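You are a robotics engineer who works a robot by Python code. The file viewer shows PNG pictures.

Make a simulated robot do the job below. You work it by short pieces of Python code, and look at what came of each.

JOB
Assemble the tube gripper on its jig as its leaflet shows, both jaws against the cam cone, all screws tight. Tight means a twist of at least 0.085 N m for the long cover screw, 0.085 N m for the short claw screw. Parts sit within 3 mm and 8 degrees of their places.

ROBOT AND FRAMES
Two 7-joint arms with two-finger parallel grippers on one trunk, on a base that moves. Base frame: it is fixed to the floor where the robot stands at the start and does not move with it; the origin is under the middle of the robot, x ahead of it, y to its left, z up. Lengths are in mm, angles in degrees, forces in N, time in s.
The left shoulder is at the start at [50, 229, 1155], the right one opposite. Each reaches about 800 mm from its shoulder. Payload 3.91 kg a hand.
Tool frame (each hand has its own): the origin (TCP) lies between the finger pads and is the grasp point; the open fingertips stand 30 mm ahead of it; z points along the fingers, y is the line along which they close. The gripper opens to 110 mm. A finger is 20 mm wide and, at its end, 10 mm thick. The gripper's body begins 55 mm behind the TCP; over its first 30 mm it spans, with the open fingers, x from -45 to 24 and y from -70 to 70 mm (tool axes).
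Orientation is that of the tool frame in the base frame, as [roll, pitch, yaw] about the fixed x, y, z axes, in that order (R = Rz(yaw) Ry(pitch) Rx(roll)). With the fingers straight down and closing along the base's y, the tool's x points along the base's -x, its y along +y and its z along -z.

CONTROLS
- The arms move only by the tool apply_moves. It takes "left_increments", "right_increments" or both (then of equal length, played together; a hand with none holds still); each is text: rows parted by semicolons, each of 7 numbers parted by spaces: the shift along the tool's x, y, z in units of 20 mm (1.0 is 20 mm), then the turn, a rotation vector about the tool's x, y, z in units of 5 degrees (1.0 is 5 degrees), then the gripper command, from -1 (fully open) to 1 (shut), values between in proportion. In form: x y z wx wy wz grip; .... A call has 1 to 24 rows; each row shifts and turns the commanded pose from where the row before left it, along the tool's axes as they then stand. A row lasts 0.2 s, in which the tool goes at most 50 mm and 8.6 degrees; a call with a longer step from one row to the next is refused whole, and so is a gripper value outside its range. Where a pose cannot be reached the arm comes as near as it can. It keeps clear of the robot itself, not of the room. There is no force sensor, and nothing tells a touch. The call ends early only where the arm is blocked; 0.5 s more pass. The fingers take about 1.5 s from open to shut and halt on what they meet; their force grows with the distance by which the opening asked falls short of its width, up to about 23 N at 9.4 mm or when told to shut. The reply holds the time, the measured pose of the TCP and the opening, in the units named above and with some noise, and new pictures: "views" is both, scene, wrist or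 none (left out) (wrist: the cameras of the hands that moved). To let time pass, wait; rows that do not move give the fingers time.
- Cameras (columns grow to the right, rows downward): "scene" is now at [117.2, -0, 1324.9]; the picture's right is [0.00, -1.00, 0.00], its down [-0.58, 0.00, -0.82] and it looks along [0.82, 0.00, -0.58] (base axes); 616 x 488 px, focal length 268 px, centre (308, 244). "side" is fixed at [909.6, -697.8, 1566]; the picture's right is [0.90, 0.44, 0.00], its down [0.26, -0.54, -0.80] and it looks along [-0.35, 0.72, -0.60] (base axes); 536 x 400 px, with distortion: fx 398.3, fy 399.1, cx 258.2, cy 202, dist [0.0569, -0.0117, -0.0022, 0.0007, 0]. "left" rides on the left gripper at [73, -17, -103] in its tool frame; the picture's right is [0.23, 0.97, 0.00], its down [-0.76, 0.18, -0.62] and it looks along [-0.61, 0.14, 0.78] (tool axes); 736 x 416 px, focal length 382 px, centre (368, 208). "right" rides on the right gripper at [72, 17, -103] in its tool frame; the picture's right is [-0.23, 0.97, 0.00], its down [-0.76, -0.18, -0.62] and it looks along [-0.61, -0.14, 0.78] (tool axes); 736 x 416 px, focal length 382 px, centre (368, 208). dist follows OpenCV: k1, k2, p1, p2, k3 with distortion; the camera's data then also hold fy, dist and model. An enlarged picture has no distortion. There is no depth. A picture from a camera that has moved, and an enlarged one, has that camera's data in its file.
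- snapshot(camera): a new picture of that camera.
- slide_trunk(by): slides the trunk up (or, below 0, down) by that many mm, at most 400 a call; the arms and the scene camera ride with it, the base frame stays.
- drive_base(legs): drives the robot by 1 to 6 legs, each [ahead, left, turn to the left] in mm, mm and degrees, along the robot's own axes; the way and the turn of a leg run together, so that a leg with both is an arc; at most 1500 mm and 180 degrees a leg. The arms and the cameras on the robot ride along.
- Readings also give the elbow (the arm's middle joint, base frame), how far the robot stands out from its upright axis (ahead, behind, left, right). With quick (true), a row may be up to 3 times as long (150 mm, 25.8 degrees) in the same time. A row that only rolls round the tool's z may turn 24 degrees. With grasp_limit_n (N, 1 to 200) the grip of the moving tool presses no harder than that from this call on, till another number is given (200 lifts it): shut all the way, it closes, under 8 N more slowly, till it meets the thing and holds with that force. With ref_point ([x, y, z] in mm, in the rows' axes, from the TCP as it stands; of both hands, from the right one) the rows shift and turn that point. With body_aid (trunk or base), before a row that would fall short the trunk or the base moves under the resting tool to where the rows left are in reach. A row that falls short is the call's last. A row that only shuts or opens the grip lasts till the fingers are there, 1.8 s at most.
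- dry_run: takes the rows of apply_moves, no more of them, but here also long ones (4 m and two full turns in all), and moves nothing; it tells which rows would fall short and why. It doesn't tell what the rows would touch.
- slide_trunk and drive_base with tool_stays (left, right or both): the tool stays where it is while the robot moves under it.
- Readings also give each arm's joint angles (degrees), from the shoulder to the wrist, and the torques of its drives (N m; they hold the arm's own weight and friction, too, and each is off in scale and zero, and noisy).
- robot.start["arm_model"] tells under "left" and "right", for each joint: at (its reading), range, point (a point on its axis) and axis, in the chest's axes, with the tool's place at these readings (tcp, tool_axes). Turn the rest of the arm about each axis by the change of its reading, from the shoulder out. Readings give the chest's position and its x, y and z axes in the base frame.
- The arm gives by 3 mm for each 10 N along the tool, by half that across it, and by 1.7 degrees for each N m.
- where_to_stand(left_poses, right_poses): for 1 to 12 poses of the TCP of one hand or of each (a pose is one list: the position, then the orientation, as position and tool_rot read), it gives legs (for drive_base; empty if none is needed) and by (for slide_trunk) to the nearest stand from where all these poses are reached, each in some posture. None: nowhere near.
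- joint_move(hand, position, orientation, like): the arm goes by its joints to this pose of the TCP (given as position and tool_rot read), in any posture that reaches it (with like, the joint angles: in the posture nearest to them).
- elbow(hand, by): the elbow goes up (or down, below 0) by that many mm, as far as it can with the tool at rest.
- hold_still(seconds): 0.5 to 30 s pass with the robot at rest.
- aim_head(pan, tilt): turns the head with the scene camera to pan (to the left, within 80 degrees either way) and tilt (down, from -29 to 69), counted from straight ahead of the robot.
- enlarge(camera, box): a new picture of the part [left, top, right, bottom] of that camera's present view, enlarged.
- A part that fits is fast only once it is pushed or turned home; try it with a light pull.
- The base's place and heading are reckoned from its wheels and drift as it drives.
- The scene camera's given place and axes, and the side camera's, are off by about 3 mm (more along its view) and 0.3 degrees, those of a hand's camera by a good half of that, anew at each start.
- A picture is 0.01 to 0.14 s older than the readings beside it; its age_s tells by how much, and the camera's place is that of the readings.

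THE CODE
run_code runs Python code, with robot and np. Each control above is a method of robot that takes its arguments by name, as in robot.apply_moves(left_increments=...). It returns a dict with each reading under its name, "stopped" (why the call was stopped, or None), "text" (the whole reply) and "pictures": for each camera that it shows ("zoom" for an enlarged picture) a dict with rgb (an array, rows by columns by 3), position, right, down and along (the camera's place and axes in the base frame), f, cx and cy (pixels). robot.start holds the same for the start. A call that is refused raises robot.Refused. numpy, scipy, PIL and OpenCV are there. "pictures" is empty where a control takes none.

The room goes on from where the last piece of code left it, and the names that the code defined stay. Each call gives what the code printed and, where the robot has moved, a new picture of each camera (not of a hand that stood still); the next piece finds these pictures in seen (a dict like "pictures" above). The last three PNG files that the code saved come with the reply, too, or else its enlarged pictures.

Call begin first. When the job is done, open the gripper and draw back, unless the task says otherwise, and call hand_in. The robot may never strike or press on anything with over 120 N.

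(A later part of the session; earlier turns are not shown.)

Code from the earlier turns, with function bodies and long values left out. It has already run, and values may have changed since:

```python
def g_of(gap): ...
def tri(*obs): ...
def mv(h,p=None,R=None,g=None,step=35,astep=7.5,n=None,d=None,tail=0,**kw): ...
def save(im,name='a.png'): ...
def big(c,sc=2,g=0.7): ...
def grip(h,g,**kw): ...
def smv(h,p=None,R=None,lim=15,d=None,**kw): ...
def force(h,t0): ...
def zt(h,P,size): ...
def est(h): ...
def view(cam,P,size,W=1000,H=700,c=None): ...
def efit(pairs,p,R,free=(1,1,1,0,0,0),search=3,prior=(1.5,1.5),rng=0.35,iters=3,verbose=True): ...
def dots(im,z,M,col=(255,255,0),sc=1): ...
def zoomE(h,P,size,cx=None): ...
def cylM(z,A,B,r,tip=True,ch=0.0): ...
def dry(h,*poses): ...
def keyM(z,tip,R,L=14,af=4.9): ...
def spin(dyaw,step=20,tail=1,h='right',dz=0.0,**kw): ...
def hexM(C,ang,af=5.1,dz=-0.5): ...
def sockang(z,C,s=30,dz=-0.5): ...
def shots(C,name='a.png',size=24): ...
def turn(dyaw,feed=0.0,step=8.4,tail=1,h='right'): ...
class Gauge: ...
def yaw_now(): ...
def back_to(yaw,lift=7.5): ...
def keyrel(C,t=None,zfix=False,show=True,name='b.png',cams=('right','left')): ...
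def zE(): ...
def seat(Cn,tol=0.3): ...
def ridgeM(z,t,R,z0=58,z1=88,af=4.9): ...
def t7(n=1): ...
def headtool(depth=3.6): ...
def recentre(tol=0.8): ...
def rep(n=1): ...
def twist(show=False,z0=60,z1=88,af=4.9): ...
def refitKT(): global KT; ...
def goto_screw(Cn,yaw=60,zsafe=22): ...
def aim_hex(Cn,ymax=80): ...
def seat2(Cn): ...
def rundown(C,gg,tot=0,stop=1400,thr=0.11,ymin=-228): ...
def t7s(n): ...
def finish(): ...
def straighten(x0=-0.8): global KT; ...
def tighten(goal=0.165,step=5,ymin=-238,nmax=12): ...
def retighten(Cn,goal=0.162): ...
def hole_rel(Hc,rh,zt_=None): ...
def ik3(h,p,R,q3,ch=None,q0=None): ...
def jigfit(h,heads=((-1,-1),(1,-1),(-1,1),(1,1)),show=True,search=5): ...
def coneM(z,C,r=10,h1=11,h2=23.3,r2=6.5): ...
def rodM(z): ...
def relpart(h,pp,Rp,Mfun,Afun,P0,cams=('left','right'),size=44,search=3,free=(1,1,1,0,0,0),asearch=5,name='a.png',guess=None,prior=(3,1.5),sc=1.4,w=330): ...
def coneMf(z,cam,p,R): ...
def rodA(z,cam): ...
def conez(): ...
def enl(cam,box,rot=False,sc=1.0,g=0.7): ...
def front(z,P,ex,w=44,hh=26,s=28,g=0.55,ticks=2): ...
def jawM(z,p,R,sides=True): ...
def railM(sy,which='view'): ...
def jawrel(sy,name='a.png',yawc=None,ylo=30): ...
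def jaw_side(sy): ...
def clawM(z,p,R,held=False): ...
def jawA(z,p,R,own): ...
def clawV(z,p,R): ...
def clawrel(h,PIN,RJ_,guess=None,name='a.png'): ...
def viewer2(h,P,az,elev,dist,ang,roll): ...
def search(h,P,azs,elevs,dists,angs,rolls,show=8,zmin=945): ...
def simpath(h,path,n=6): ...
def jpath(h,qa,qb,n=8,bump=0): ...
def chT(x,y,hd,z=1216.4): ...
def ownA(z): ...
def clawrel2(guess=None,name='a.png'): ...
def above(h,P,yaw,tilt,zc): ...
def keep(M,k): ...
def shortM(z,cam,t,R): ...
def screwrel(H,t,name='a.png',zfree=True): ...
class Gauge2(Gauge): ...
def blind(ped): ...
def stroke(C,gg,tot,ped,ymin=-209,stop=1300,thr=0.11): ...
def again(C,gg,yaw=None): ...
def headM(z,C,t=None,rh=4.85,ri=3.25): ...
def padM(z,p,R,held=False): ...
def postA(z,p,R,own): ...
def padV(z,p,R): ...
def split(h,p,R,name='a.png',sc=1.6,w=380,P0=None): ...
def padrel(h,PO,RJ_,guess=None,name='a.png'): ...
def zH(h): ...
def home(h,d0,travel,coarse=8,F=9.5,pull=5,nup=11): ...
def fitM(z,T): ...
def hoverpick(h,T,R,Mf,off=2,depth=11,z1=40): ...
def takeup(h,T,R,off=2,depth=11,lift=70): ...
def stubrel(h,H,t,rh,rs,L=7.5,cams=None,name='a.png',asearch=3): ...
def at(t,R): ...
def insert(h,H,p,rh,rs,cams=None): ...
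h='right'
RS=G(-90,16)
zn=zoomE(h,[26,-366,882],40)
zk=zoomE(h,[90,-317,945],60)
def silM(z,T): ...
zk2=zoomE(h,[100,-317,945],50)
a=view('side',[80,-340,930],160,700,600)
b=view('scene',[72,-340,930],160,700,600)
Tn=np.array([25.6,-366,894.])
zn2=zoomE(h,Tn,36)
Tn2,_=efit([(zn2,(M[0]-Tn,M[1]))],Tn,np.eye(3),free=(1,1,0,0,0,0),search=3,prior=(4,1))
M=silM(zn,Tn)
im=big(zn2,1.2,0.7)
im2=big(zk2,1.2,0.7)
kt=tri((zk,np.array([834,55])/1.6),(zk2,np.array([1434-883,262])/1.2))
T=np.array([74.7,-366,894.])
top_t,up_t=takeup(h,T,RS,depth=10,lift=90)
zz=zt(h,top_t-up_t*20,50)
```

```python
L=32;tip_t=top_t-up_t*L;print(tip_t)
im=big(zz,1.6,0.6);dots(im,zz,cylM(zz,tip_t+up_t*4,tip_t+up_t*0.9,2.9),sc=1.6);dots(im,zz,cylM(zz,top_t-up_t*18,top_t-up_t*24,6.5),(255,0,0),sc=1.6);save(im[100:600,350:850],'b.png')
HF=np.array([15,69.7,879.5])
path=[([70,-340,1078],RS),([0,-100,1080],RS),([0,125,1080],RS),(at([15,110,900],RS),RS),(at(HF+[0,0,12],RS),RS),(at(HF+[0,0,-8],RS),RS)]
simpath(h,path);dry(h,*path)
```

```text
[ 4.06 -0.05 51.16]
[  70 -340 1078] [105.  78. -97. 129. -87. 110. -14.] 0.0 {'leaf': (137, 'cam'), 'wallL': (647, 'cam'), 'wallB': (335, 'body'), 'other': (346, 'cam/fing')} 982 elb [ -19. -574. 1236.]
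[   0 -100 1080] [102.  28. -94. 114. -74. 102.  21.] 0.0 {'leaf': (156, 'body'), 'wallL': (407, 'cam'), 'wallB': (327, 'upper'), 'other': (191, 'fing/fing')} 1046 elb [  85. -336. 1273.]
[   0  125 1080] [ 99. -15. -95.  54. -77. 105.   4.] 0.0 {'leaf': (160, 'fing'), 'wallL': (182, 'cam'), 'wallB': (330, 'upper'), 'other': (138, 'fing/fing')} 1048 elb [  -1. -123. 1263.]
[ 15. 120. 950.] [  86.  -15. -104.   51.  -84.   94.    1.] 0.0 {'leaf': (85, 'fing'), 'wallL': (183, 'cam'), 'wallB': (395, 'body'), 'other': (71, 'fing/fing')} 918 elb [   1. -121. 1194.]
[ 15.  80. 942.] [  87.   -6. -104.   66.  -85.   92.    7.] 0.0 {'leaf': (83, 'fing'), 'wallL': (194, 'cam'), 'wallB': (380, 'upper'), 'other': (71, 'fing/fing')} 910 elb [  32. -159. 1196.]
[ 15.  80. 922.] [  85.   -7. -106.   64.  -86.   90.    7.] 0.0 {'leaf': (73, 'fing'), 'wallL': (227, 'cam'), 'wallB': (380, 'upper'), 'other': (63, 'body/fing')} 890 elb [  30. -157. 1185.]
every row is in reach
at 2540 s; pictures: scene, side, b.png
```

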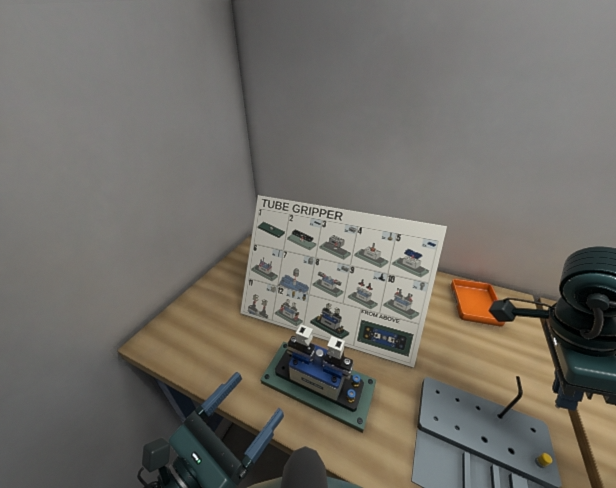

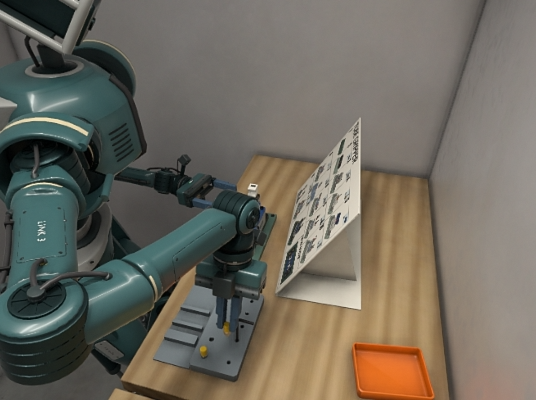

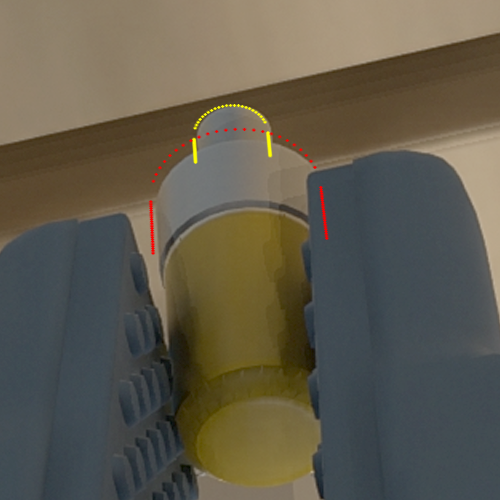

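```python
for p_,R_ in path[:3]: smv(h,p_,R_)
smv(h,*path[3],step=20);smv(h,*path[4],step=10,tail=2)
pe,Re=est(h);t=pe+Re@tip_t;print('tip',t)
p=stubrel(h,HF,t,3.86,2.9,L=4,asearch=5)
```

```text
right p [  70.31 -340.42 1076.8 ] err [ 0.31 -0.42 -1.2 ] rerr [-0.1   0.29  0.07] gap 11.2 j [ 110   78 -102  129  -86  109  -15] elb [ -23. -574. 1237.] t 2540.6 
right p [  -0.58 -101.94 1079.  ] err [-0.58 -1.94 -1.  ] rerr [-0.4   0.29 -0.04] gap 11.2 j [105  28 -97 114 -73 100  20] elb [  80. -337. 1286.] t 2542.7 
right p [  -2.25  126.14 1078.2 ] err [-2.25  1.14 -1.8 ] rerr [-0.2   0.19  0.29] gap 11.2 j [100 -15 -97  53 -75 104   3] elb [  -6. -122. 1264.] t 2544.5 
right p [ 11.19 118.38 947.6 ] err [-3.86 -1.82 -2.7 ] rerr [-0.2   0.1   0.12] gap 11.2 j [  87  -15 -105   52  -82   93    2] elb [   2. -122. 1197.] t 2546.5 
right p [ 13.37  77.37 940.7 ] err [-1.68 -2.53 -1.1 ] rerr [-0.2   0.19  0.09] gap 11.2 j [  88   -6 -106   66  -83   91    7] elb [  33. -161. 1199.] t 2548.0 
tip [ 13.06  68.31 889.97]
tip-H [-0.16 -0.72  9.14] q 0.81  [ 1.5  0.5 -1.5] q 0.93 [-1.4  1.5  0. ] q 0.80
at 2548 s; pictures: scene, right, side, a.png
```

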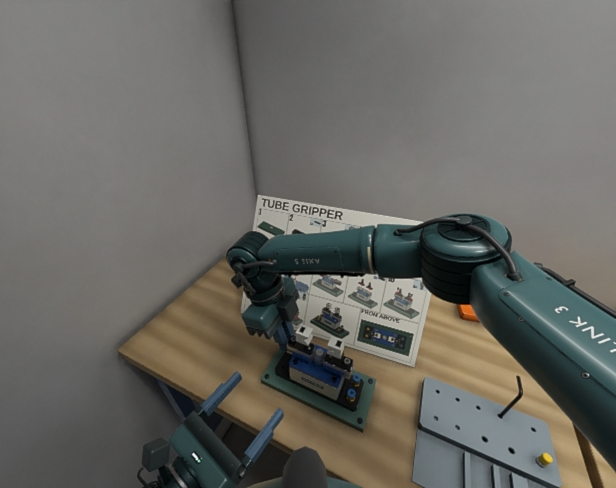

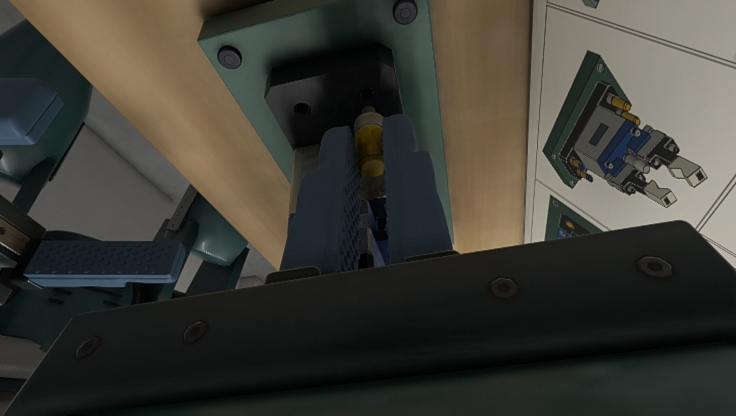

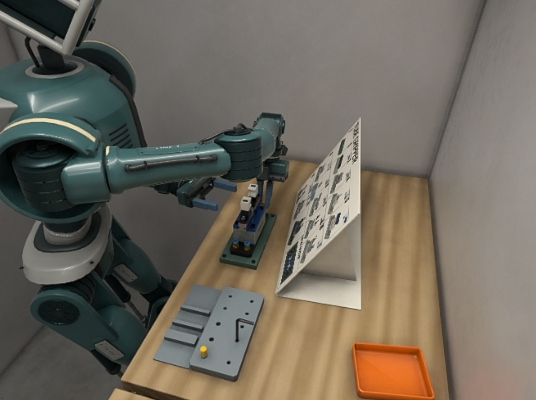

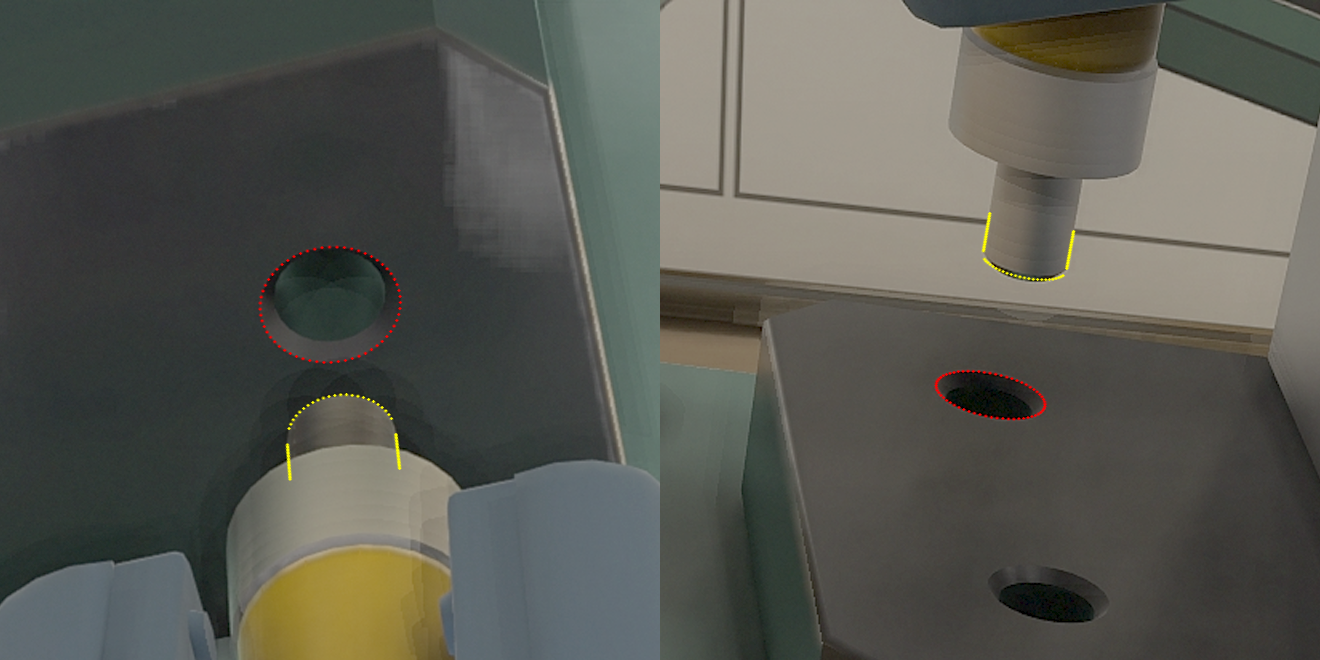

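```python
hit,d0=insert(h,HF,p,3.86,2.9)
a=view('left',HF+[0,0,8],45,800,660);save(big(a,1,0.55),'b.png')
```

```text
tip-H [-0.32 -0.23  4.89] q 0.77  [ 1.3  1.1 -0.3] q 0.75 [-1.4  1.5  0. ] q 0.77
tip-H [0.78 0.23 2.92] q 0.58  [ 1.2 -1.2 -3.3] q 0.78 [-4.4  2.   1.4] q 0.62
tip-H [0.44 0.07 2.64] q 0.72  [ 1.2  0.6 -1.3] q 0.65 [-1.5  1.5  0. ] q 0.74
touch False cmd [ 14.98  80.65 927.27] fk [ 13.91  80.23 926.7 ] F [-0.4  1.7  0.9 -1.3  1.5  1.6  1.2  1.6  0.4]
tip vs plate -4.14455215339899
at 2554 s; pictures: scene, right, side, a.png, b.png
```

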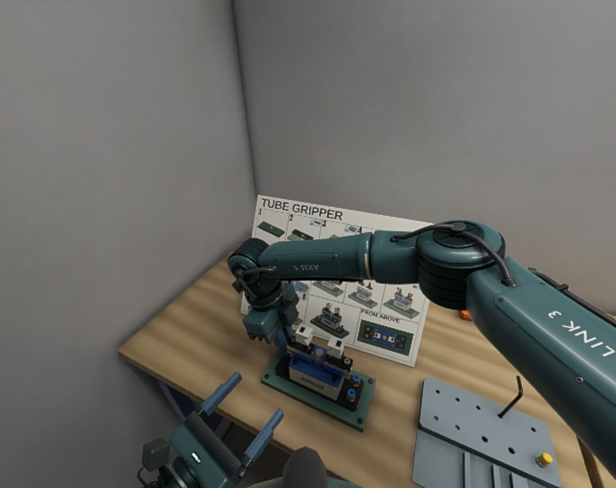

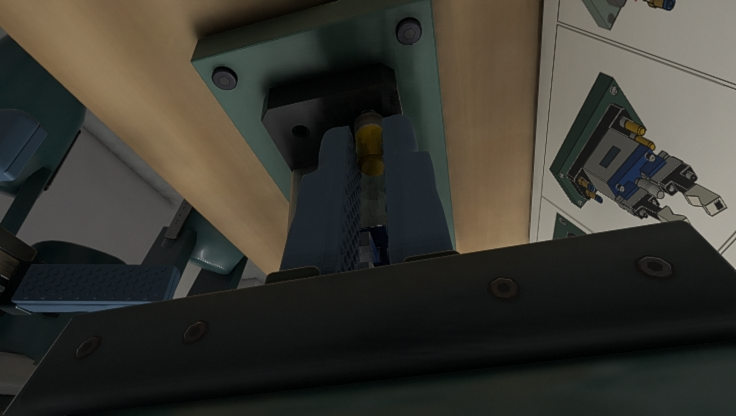

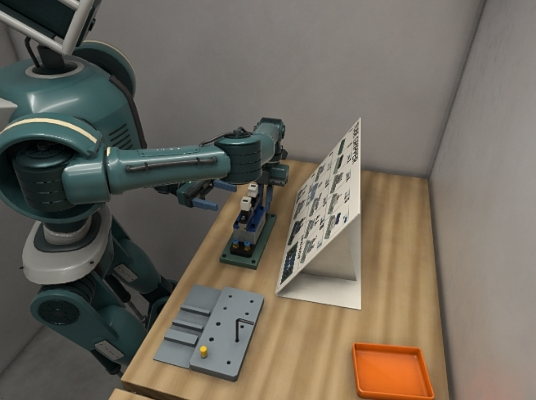

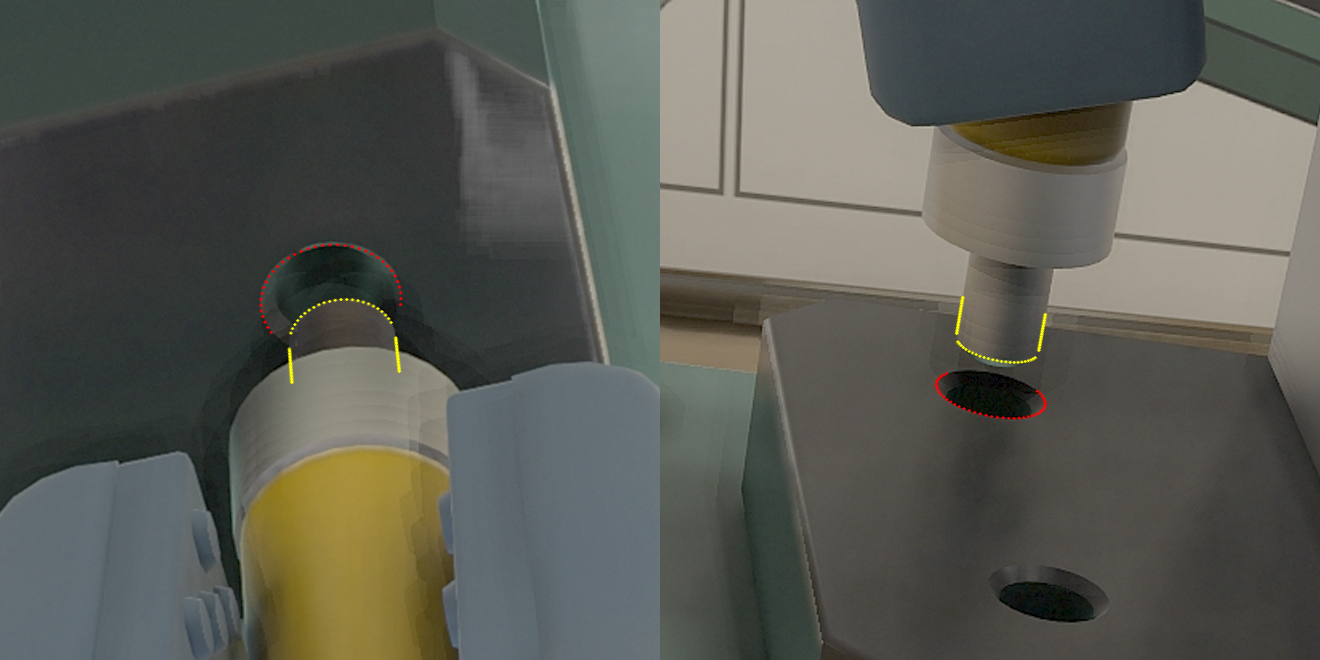

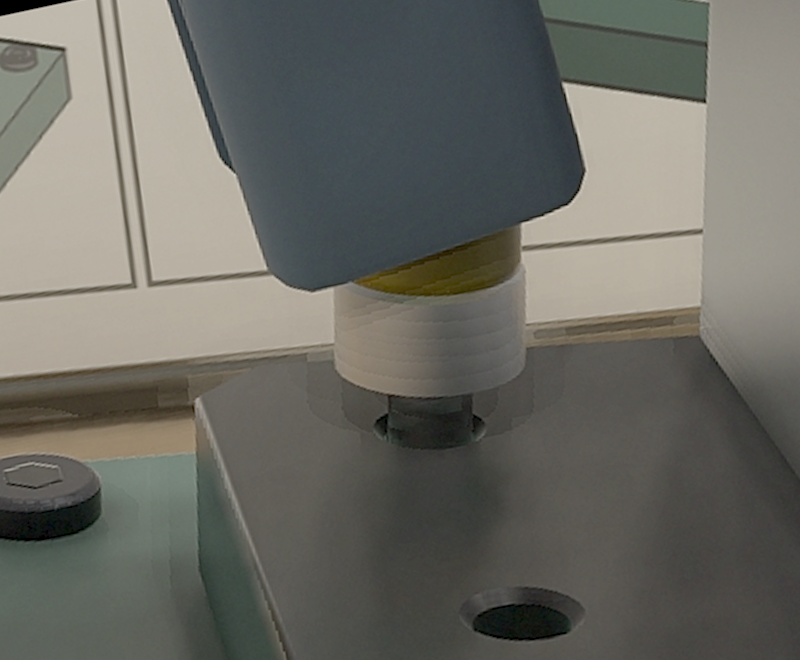

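```python
t0=home(h,d0,16,coarse=0,pull=4)
a=view('left',HF+[0,0,8],45,800,660);save(big(a,1,0.55),'a.png')
```

```text
down [(-4.9, 0.9), (-6.7, 1.2), (-7.4, 1.1), (-8.2, 0.8), (-8.2, -0.9), (-8.7, 2.2), (-8.6, 6.7), (-8.6, 8.9), (-8.5, 7.4), (-8.4, 11.0)] [-0.7 -2.1 11. ]
up [(-8.6, 6.9), (-8.6, 3.4), (-8.4, 4.8), (-8.7, 2.7), (-8.7, -0.6), (-8.7, -3.5), (-8.9, -6.8)]
at 2561 s; pictures: scene, right, side, a.png
```

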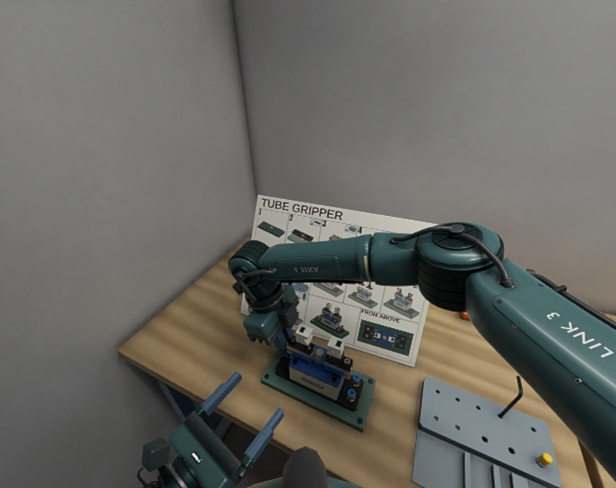

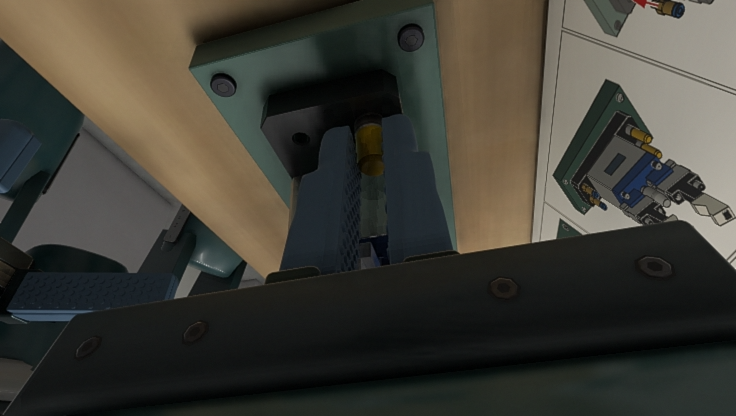

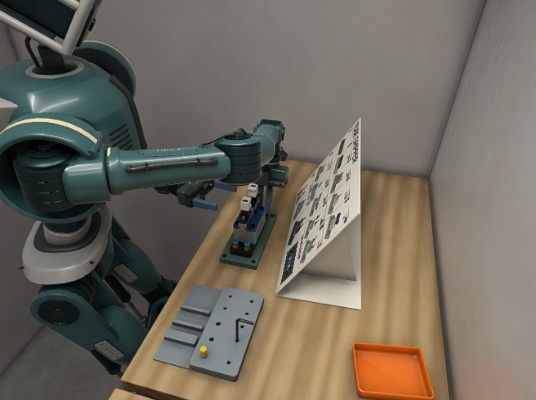

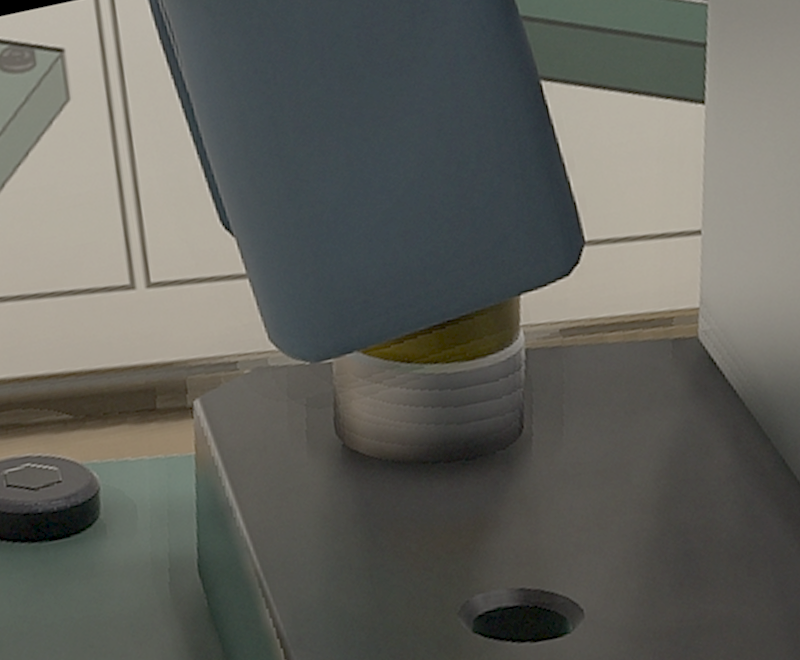

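```python
mv(h,d=[0,0,-2.6],tail=1);print(force(h,t0));grip(h,g_of(19))
mv(h,d=-RS[:,2]*25+[0,4,0],step=8);smv(h,[10,125,965],RS,step=15)
smv(h,[0,125,1080],RS,g=g_of(24));smv(h,[0,-100,1080],RS);smv(h,[24,-330,1050],RS)
T=np.array([24.6,-366.4,894.])
T2=hoverpick(h,T,RS,silM,depth=10,z1=55)
a=view('left',[0,70,890],70,800,660);save(big(a,1,0.55),'b.png')
```

```text
[-0.88 -0.5   1.99]
gap 19.1 
right p [  8.23 122.44 964.1 ] err [-1.77 -2.56 -0.9 ] rerr [-0.2   0.1   0.02] gap 19.1 j [  89  -16 -104   51  -82   95    2] elb [   0. -116. 1203.] t 2565.1 
right p [  -2.5   122.95 1076.  ] err [-2.5  -2.05 -4.  ] rerr [-0.2   0.1   0.22] gap 24.2 j [100 -14 -96  55 -76 104   4] elb [   0. -124. 1264.] t 2566.3 
right p [  -0.73 -100.1  1078.6 ] err [-0.73 -0.1  -1.4 ] rerr [-0.1   0.1   0.22] gap 24.2 j [104  28 -97 114 -74 100  20] elb [  79. -337. 1281.] t 2568.2 
right p [  23.11 -332.83 1048.6 ] err [-0.89 -2.83 -1.4 ] rerr [-0.2   0.19  0.29] gap 24.2 j [ 105   79 -102  139  -88  106   -6] elb [ -22. -577. 1228.] t 2570.1 
right p [  25.39 -357.4   965.5 ] err [ 0.79 -1.19 -1.79] rerr [-0.3   0.19  0.09] gap 24.2 j [  93   84 -110  138 -105   95   -9] elb [ -41. -593. 1212.] t 2571.7 
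fine right err [ 0.53 -0.11 -1.12] [ 0.   -0.36  0.11]
efit [  24.21 -367.25  894.  ] [0. 0. 0.] q 0.39
at 2575 s; pictures: scene, right, side, a.png, b.png
```

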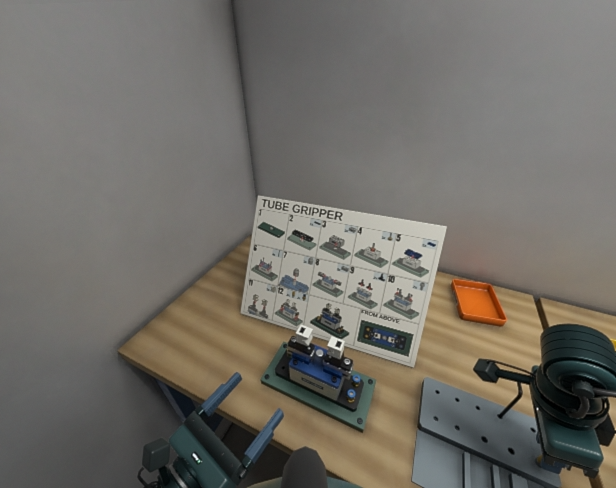

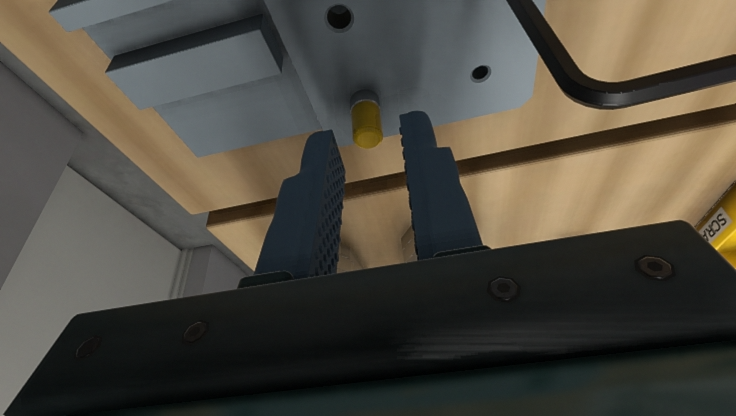

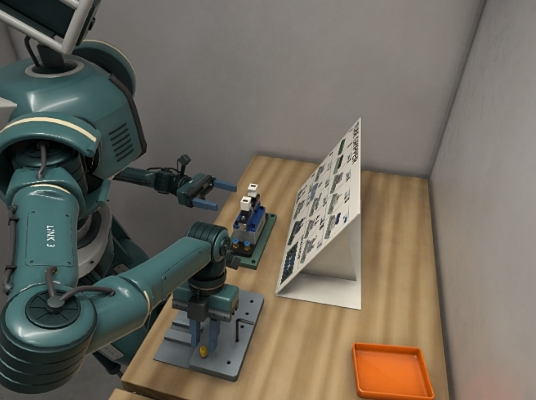

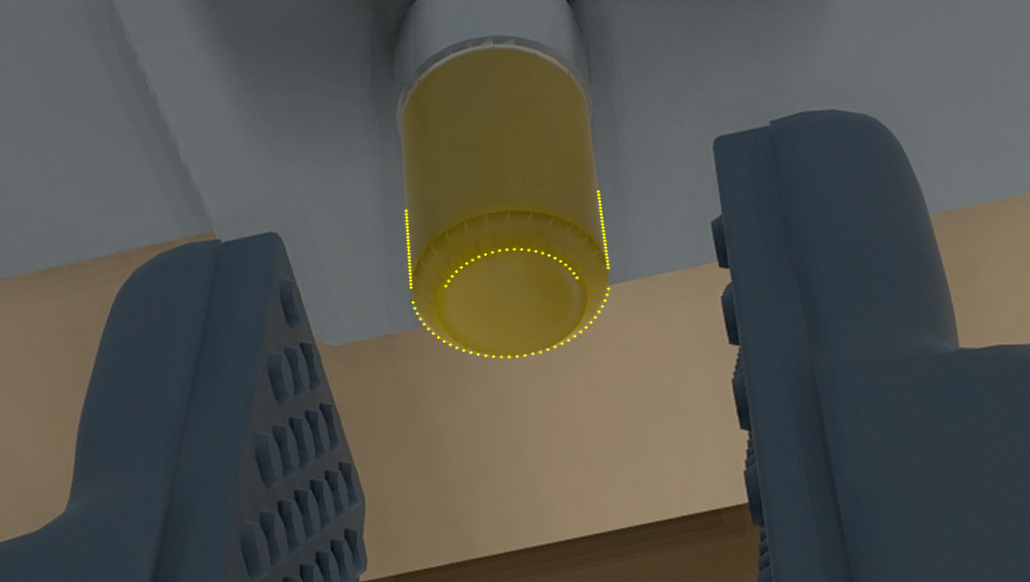

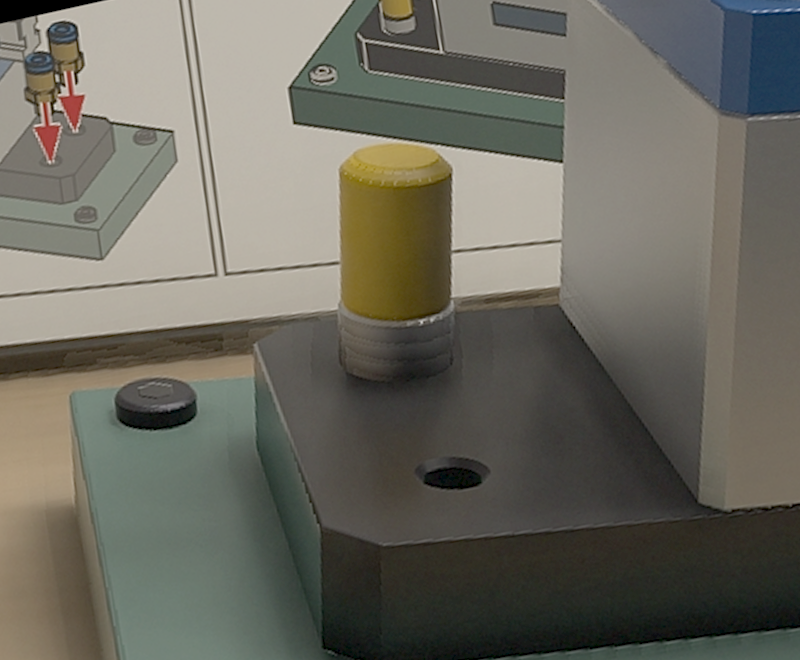

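```python
top_t,up_t=takeup(h,T2,RS,depth=10,lift=90);tip_t=top_t-up_t*32;print(tip_t)
HN=np.array([-15,69.7,879.5])
path=[([20,-330,1078],RS),([0,-100,1080],RS),([-5,125,1080],RS),(at([-15,112,903],RS),RS),(at(HN+[0,2,12],RS),RS)]
simpath(h,path+[(at(HN+[0,0,-9],RS),RS)]);dry(h,*path,(at(HN+[0,0,-12],RS),RS))
for p_,R_ in path[:3]: smv(h,p_,R_)
smv(h,*path[3],step=20);smv(h,*path[4],step=10,tail=2)
pe,Re=est(h);t=pe+Re@tip_t;print('tip',t)
p=stubrel(h,HN,t,3.86,2.9,L=4,asearch=5)
```

```text
at [ 1.03  0.24 -0.79]
gap 10.9 
pull [-1.3, -0.6, -0.6, -0.6, -0.4]
right p [  23.92 -357.79 1003.4 ] err [-1.49 -2.51  0.93] rerr [-0.02 -0.17  0.33] gap 10.9 j [  94   85 -102  140  -99  100  -10] elb [ -47. -595. 1215.] t 2581.6 
[ 4.83 -0.31 50.58]
[  20 -330 1078] [104.  79. -94. 139. -82. 110.  -4.] 0.0 {'leaf': (176, 'cam'), 'wallL': (637, 'cam'), 'wallB': (386, 'body'), 'other': (322, 'cam/fing')} 983 elb [ -21. -574. 1235.]
[   0 -100 1080] [101.  28. -93. 113. -75. 103.  21.] 0.0 {'leaf': (172, 'fing'), 'wallL': (407, 'cam'), 'wallB': (327, 'upper'), 'other': (191, 'fing/fing')} 1046 elb [  85. -336. 1268.]
[  -5  125 1080] [ 99. -15. -94.  54. -78. 106.   5.] 0.0 {'leaf': (165, 'fing'), 'wallL': (182, 'cam'), 'wallB': (330, 'upper'), 'other': (136, 'fing/fing')} 1048 elb [  -1. -123. 1261.]
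[-15. 121. 953.] [  86.  -15. -103.   56.  -85.   94.    7.] 0.0 {'leaf': (112, 'fing'), 'wallL': (183, 'cam'), 'wallB': (409, 'upper'), 'other': (43, 'fing/fing')} 921 elb [  -1. -121. 1194.]
[-15.  81. 941.] [  86.   -7. -103.   70.  -85.   92.   12.] 0.0 {'leaf': (109, 'fing'), 'wallL': (193, 'cam'), 'wallB': (383, 'upper'), 'other': (43, 'fing/fing')} 909 elb [  29. -156. 1194.]
[-15.  79. 920.] [  84.   -7. -105.   69.  -87.   90.   12.] 0.0 {'leaf': (99, 'fing'), 'wallL': (227, 'cam'), 'wallB': (383, 'upper'), 'other': (46, 'body/fing')} 888 elb [  27. -156. 1182.]
every row is in reach
right p [  16.94 -333.58 1078.2 ] err [-3.06 -3.58  0.2 ] rerr [-0.1  -0.    0.15] gap 10.9 j [107  80 -97 139 -82 110  -5] elb [ -24. -578. 1236.] t 2582.7 
right p [  -2.47 -100.97 1076.6 ] err [-2.47 -0.97 -3.4 ] rerr [-0.1  -0.    0.05] gap 10.9 j [104  28 -97 114 -73 100  20] elb [  83. -334. 1284.] t 2584.6 
right p [  -7.07  124.2  1076.6 ] err [-2.07 -0.8  -3.4 ] rerr [-0.3  -0.    0.05] gap 10.9 j [100 -15 -97  55 -75 104   5] elb [   0. -122. 1264.] t 2586.5 
right p [-18.17 118.6  952.2 ] err [-3.48 -2.7  -0.75] rerr [-0.2  -0.    0.05] gap 10.9 j [  88  -15 -105   57  -82   93    7] elb [   3. -121. 1201.] t 2588.4 
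    {'leaf': (114, 'fing'), 'wallL': (188, 'cam'), 'wallB': (411, 'upper'), 'other': (40, 'fing/fing')}
right p [-16.5   79.68 941.  ] err [-1.81 -1.32 -0.45] rerr [-0.1  -0.    0.05] gap 10.9 j [  88   -7 -106   71  -83   90   13] elb [  30. -158. 1203.] t 2589.9 
tip [-17.29  70.19 890.32]
tip-H [-1.12  1.36  9.75] q 0.83  [ 0.7  0.7 -1.1] q 0.97 [-0.3  1.3  0.2] q 0.92
at 2590 s; pictures: scene, right, side, a.png
```

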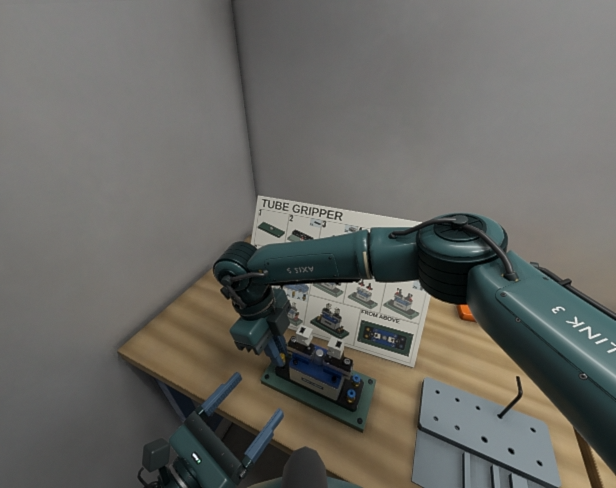

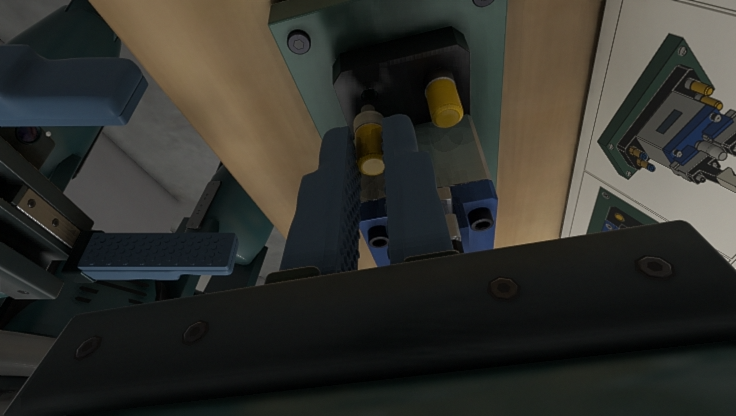

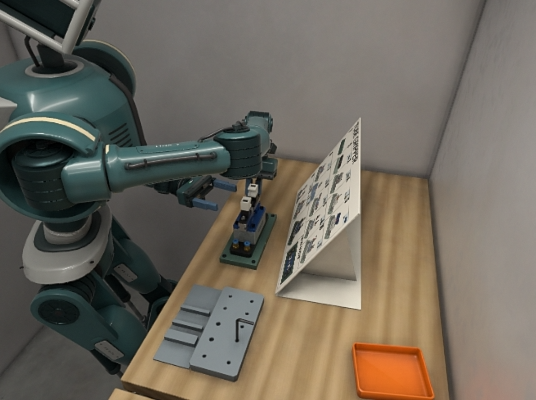

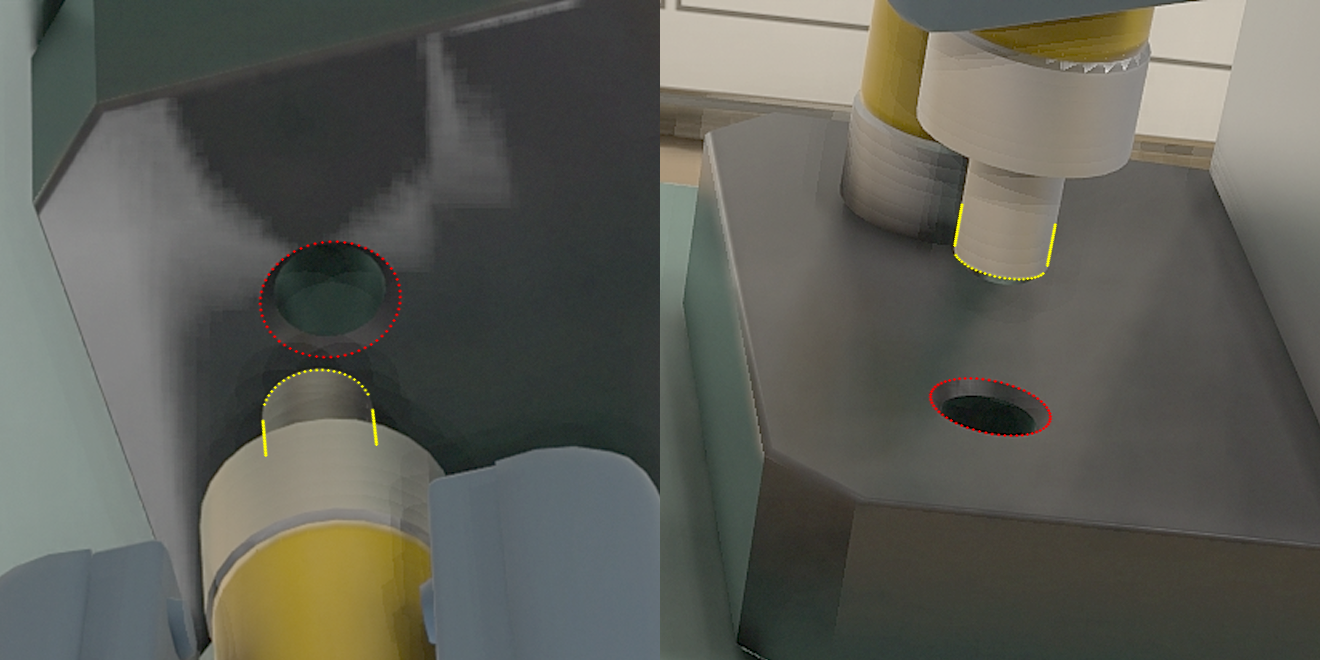

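```python
hit,d0=insert(h,HN,p,3.86,2.9)
if not hit and d0<-2.5: t0=home(h,d0,16,coarse=0,pull=4)
a=view('left',HN+[0,0,8],45,800,660);save(big(a,1,0.55),'b.png')
```

```text
tip-H [ 0.36 -0.23  4.39] q 0.74  [ 1.   0.9 -1.4] q 0.68 [-0.5  1.4  0.2] q 0.79
tip-H [ 0.51 -0.38  2.03] q 0.61  [ 1.3  0.6 -0.5] q 0.64 [-0.8  1.4  0.4] q 0.69
tip-H [ 0.27 -0.34  1.88] q 0.65  [ 0.7 -2.  -3.9] q 0.74 [-0.5  1.3  0.2] q 0.74
touch False cmd [-14.15  80.04 927.61] fk [-16.07  78.23 925.82] F [ 1.2  1.3 -0.1  1.   2.5  1.6  2.   1.1]
tip vs plate -5.037118409030313
down [(-6.6, 0.1), (-6.7, -0.9), (-7.4, -0.2), (-8.2, 0.5), (-9.1, -1.5), (-9.4, 2.5), (-9.2, 4.8), (-9.4, 8.0), (-9.4, 10.2)] [ 1.9 -1.6 10.2]
up [(-9.4, 5.8), (-9.4, 3.2), (-9.3, 0.4), (-9.2, -2.0), (-9.2, -2.6), (-9.4, -7.8)]
at 2601 s; pictures: scene, right, side, a.png, b.png
```

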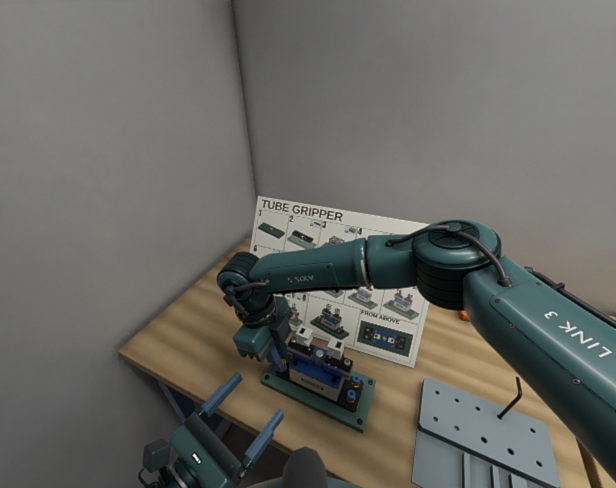

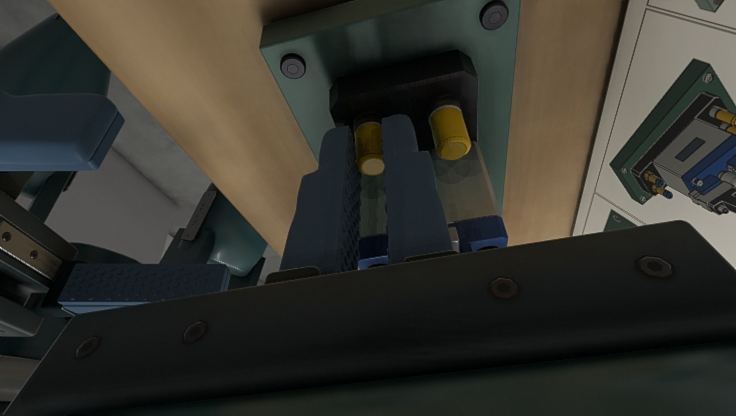

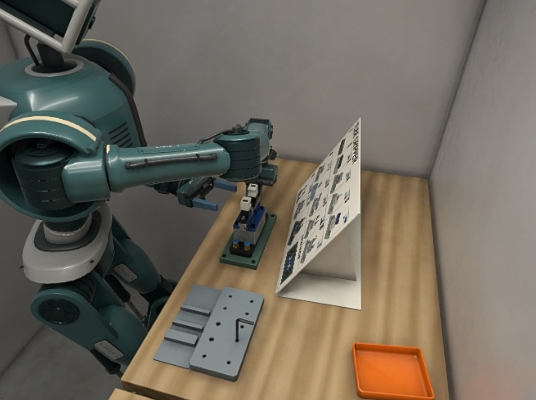

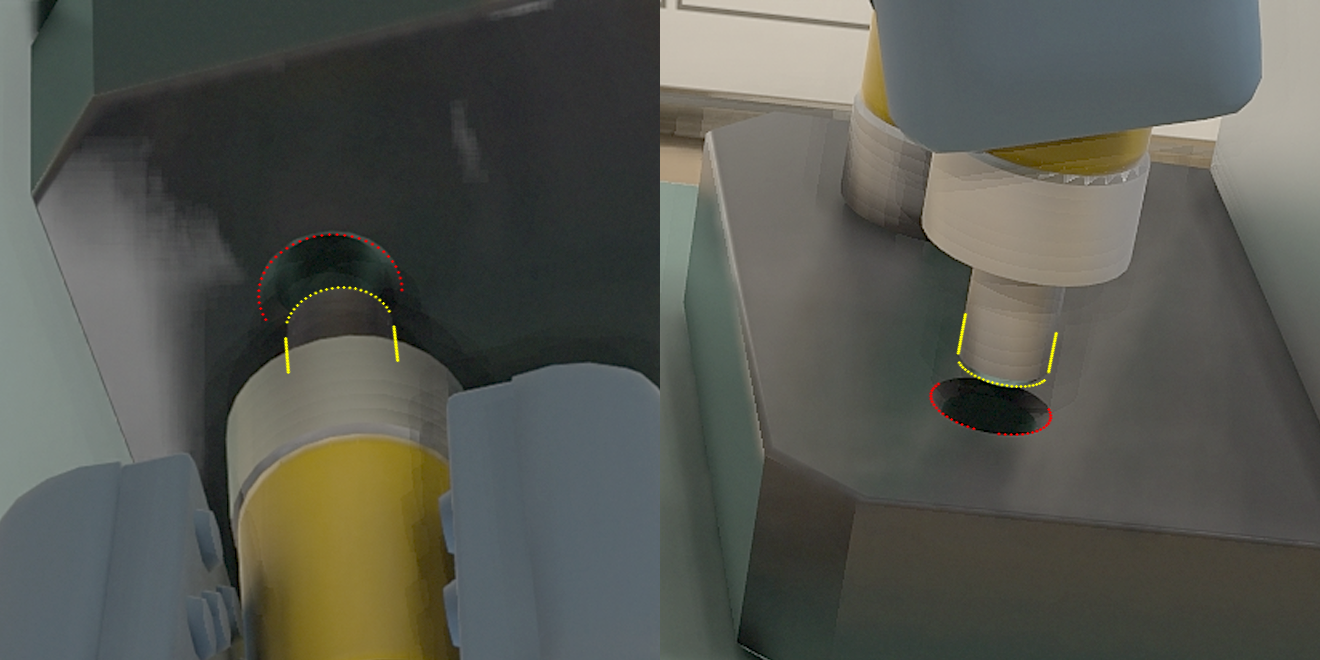

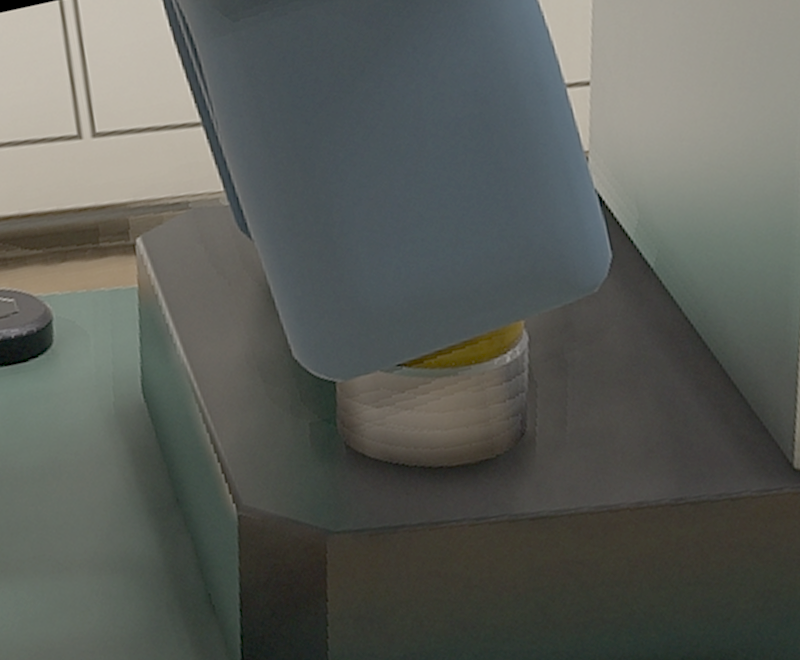

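```python
mv(h,d=[0,0,-2.4],tail=1);print(force(h,t0));grip(h,g_of(18))
mv(h,d=-RS[:,2]*25+[0,4,0],step=8);smv(h,[-10,125,970],RS,step=15)
smv(h,[-5,125,1085],RS)
a=view('left',[0,70,890],70,800,660);b=view('left',[0,0,945],80,1000,660);save(np.hstack([big(a,1,0.55),big(b,1,0.55)]),'a.png')
for az in (-12,-5,0):
  for P in ([0,0,945],):
    for dist in (230,):
      for el in (10,20):
        print(az,el);simpath('left',[viewer2('left',P,az,el,dist,27,180)])
```

```text
[-0.99 -1.02  1.42]
gap 17.9 
right p [-11.51 122.1  970.9 ] err [-1.51 -2.9   0.9 ] rerr [-0.2  -0.    0.15] gap 17.9 j [  90  -16 -105   56  -80   94    6] elb [   1. -119. 1212.] t 2605.3 
    {'leaf': (113, 'fing'), 'wallL': (183, 'cam'), 'wallB': (411, 'upper'), 'other': (47, 'fing/fing')}
right p [  -7.86  122.19 1083.4 ] err [-2.86 -2.81 -1.6 ] rerr [-0.1  -0.    0.15] gap 17.9 j [101 -14 -97  57 -74 104   5] elb [  -2. -126. 1272.] t 2606.6 
-12 10
[-107.    5.  946.] [ -39.   -2.  -16.  116.  -53.   36. -137.] 0.0 {'leaf': (183, 'fing'), 'wallL': (289, 'wrist'), 'wallB': (532, 'fing'), 'other': (116, 'fing/fing')} 844 elb [-571.  -15.  964.]
-12 20
[-106.    5.  964.] [ -37.   11.  -25.  127.  -63.   13. -122.] 0.0 {'leaf': (183, 'fing'), 'wallL': (289, 'wrist'), 'wallB': (530, 'fing'), 'other': (104, 'fing/fing')} 865 elb [-590.   51.  962.]
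-5 10
[-107.   -8.  946.] [ -43.  -10.  -16.  116.  -53.   37. -146.] 0.0 {'leaf': (184, 'fing'), 'wallL': (295, 'wrist'), 'wallB': (538, 'fing'), 'other': (121, 'fing/fing')} 844 elb [-565.  -62.  983.]
-5 20
[-105.   -8.  964.] [ -43.   -1.  -24.  126.  -64.   16. -132.] 0.0 {'leaf': (184, 'fing'), 'wallL': (295, 'wrist'), 'wallB': (535, 'fing'), 'other': (111, 'fing/fing')} 865 elb [-590.  -19.  979.]
0 10
[-106.  -17.  946.] [ -46.  -17.  -16.  114.  -52.   39. -153.] 0.0 {'leaf': (184, 'fing'), 'wallL': (299, 'wrist'), 'wallB': (541, 'fing'), 'other': (124, 'fing/fing')} 844 elb [-557.  -95. 1000.]
0 20
[-104.  -17.  964.] [ -48.  -10.  -24.  125.  -63.   19. -141.] 0.0 {'leaf': (185, 'fing'), 'wallL': (299, 'wrist'), 'wallB': (538, 'fing'), 'other': (115, 'fing/fing')} 865 elb [-583.  -70. 1001.]
at 2607 s; pictures: scene, right, side, a.png
```

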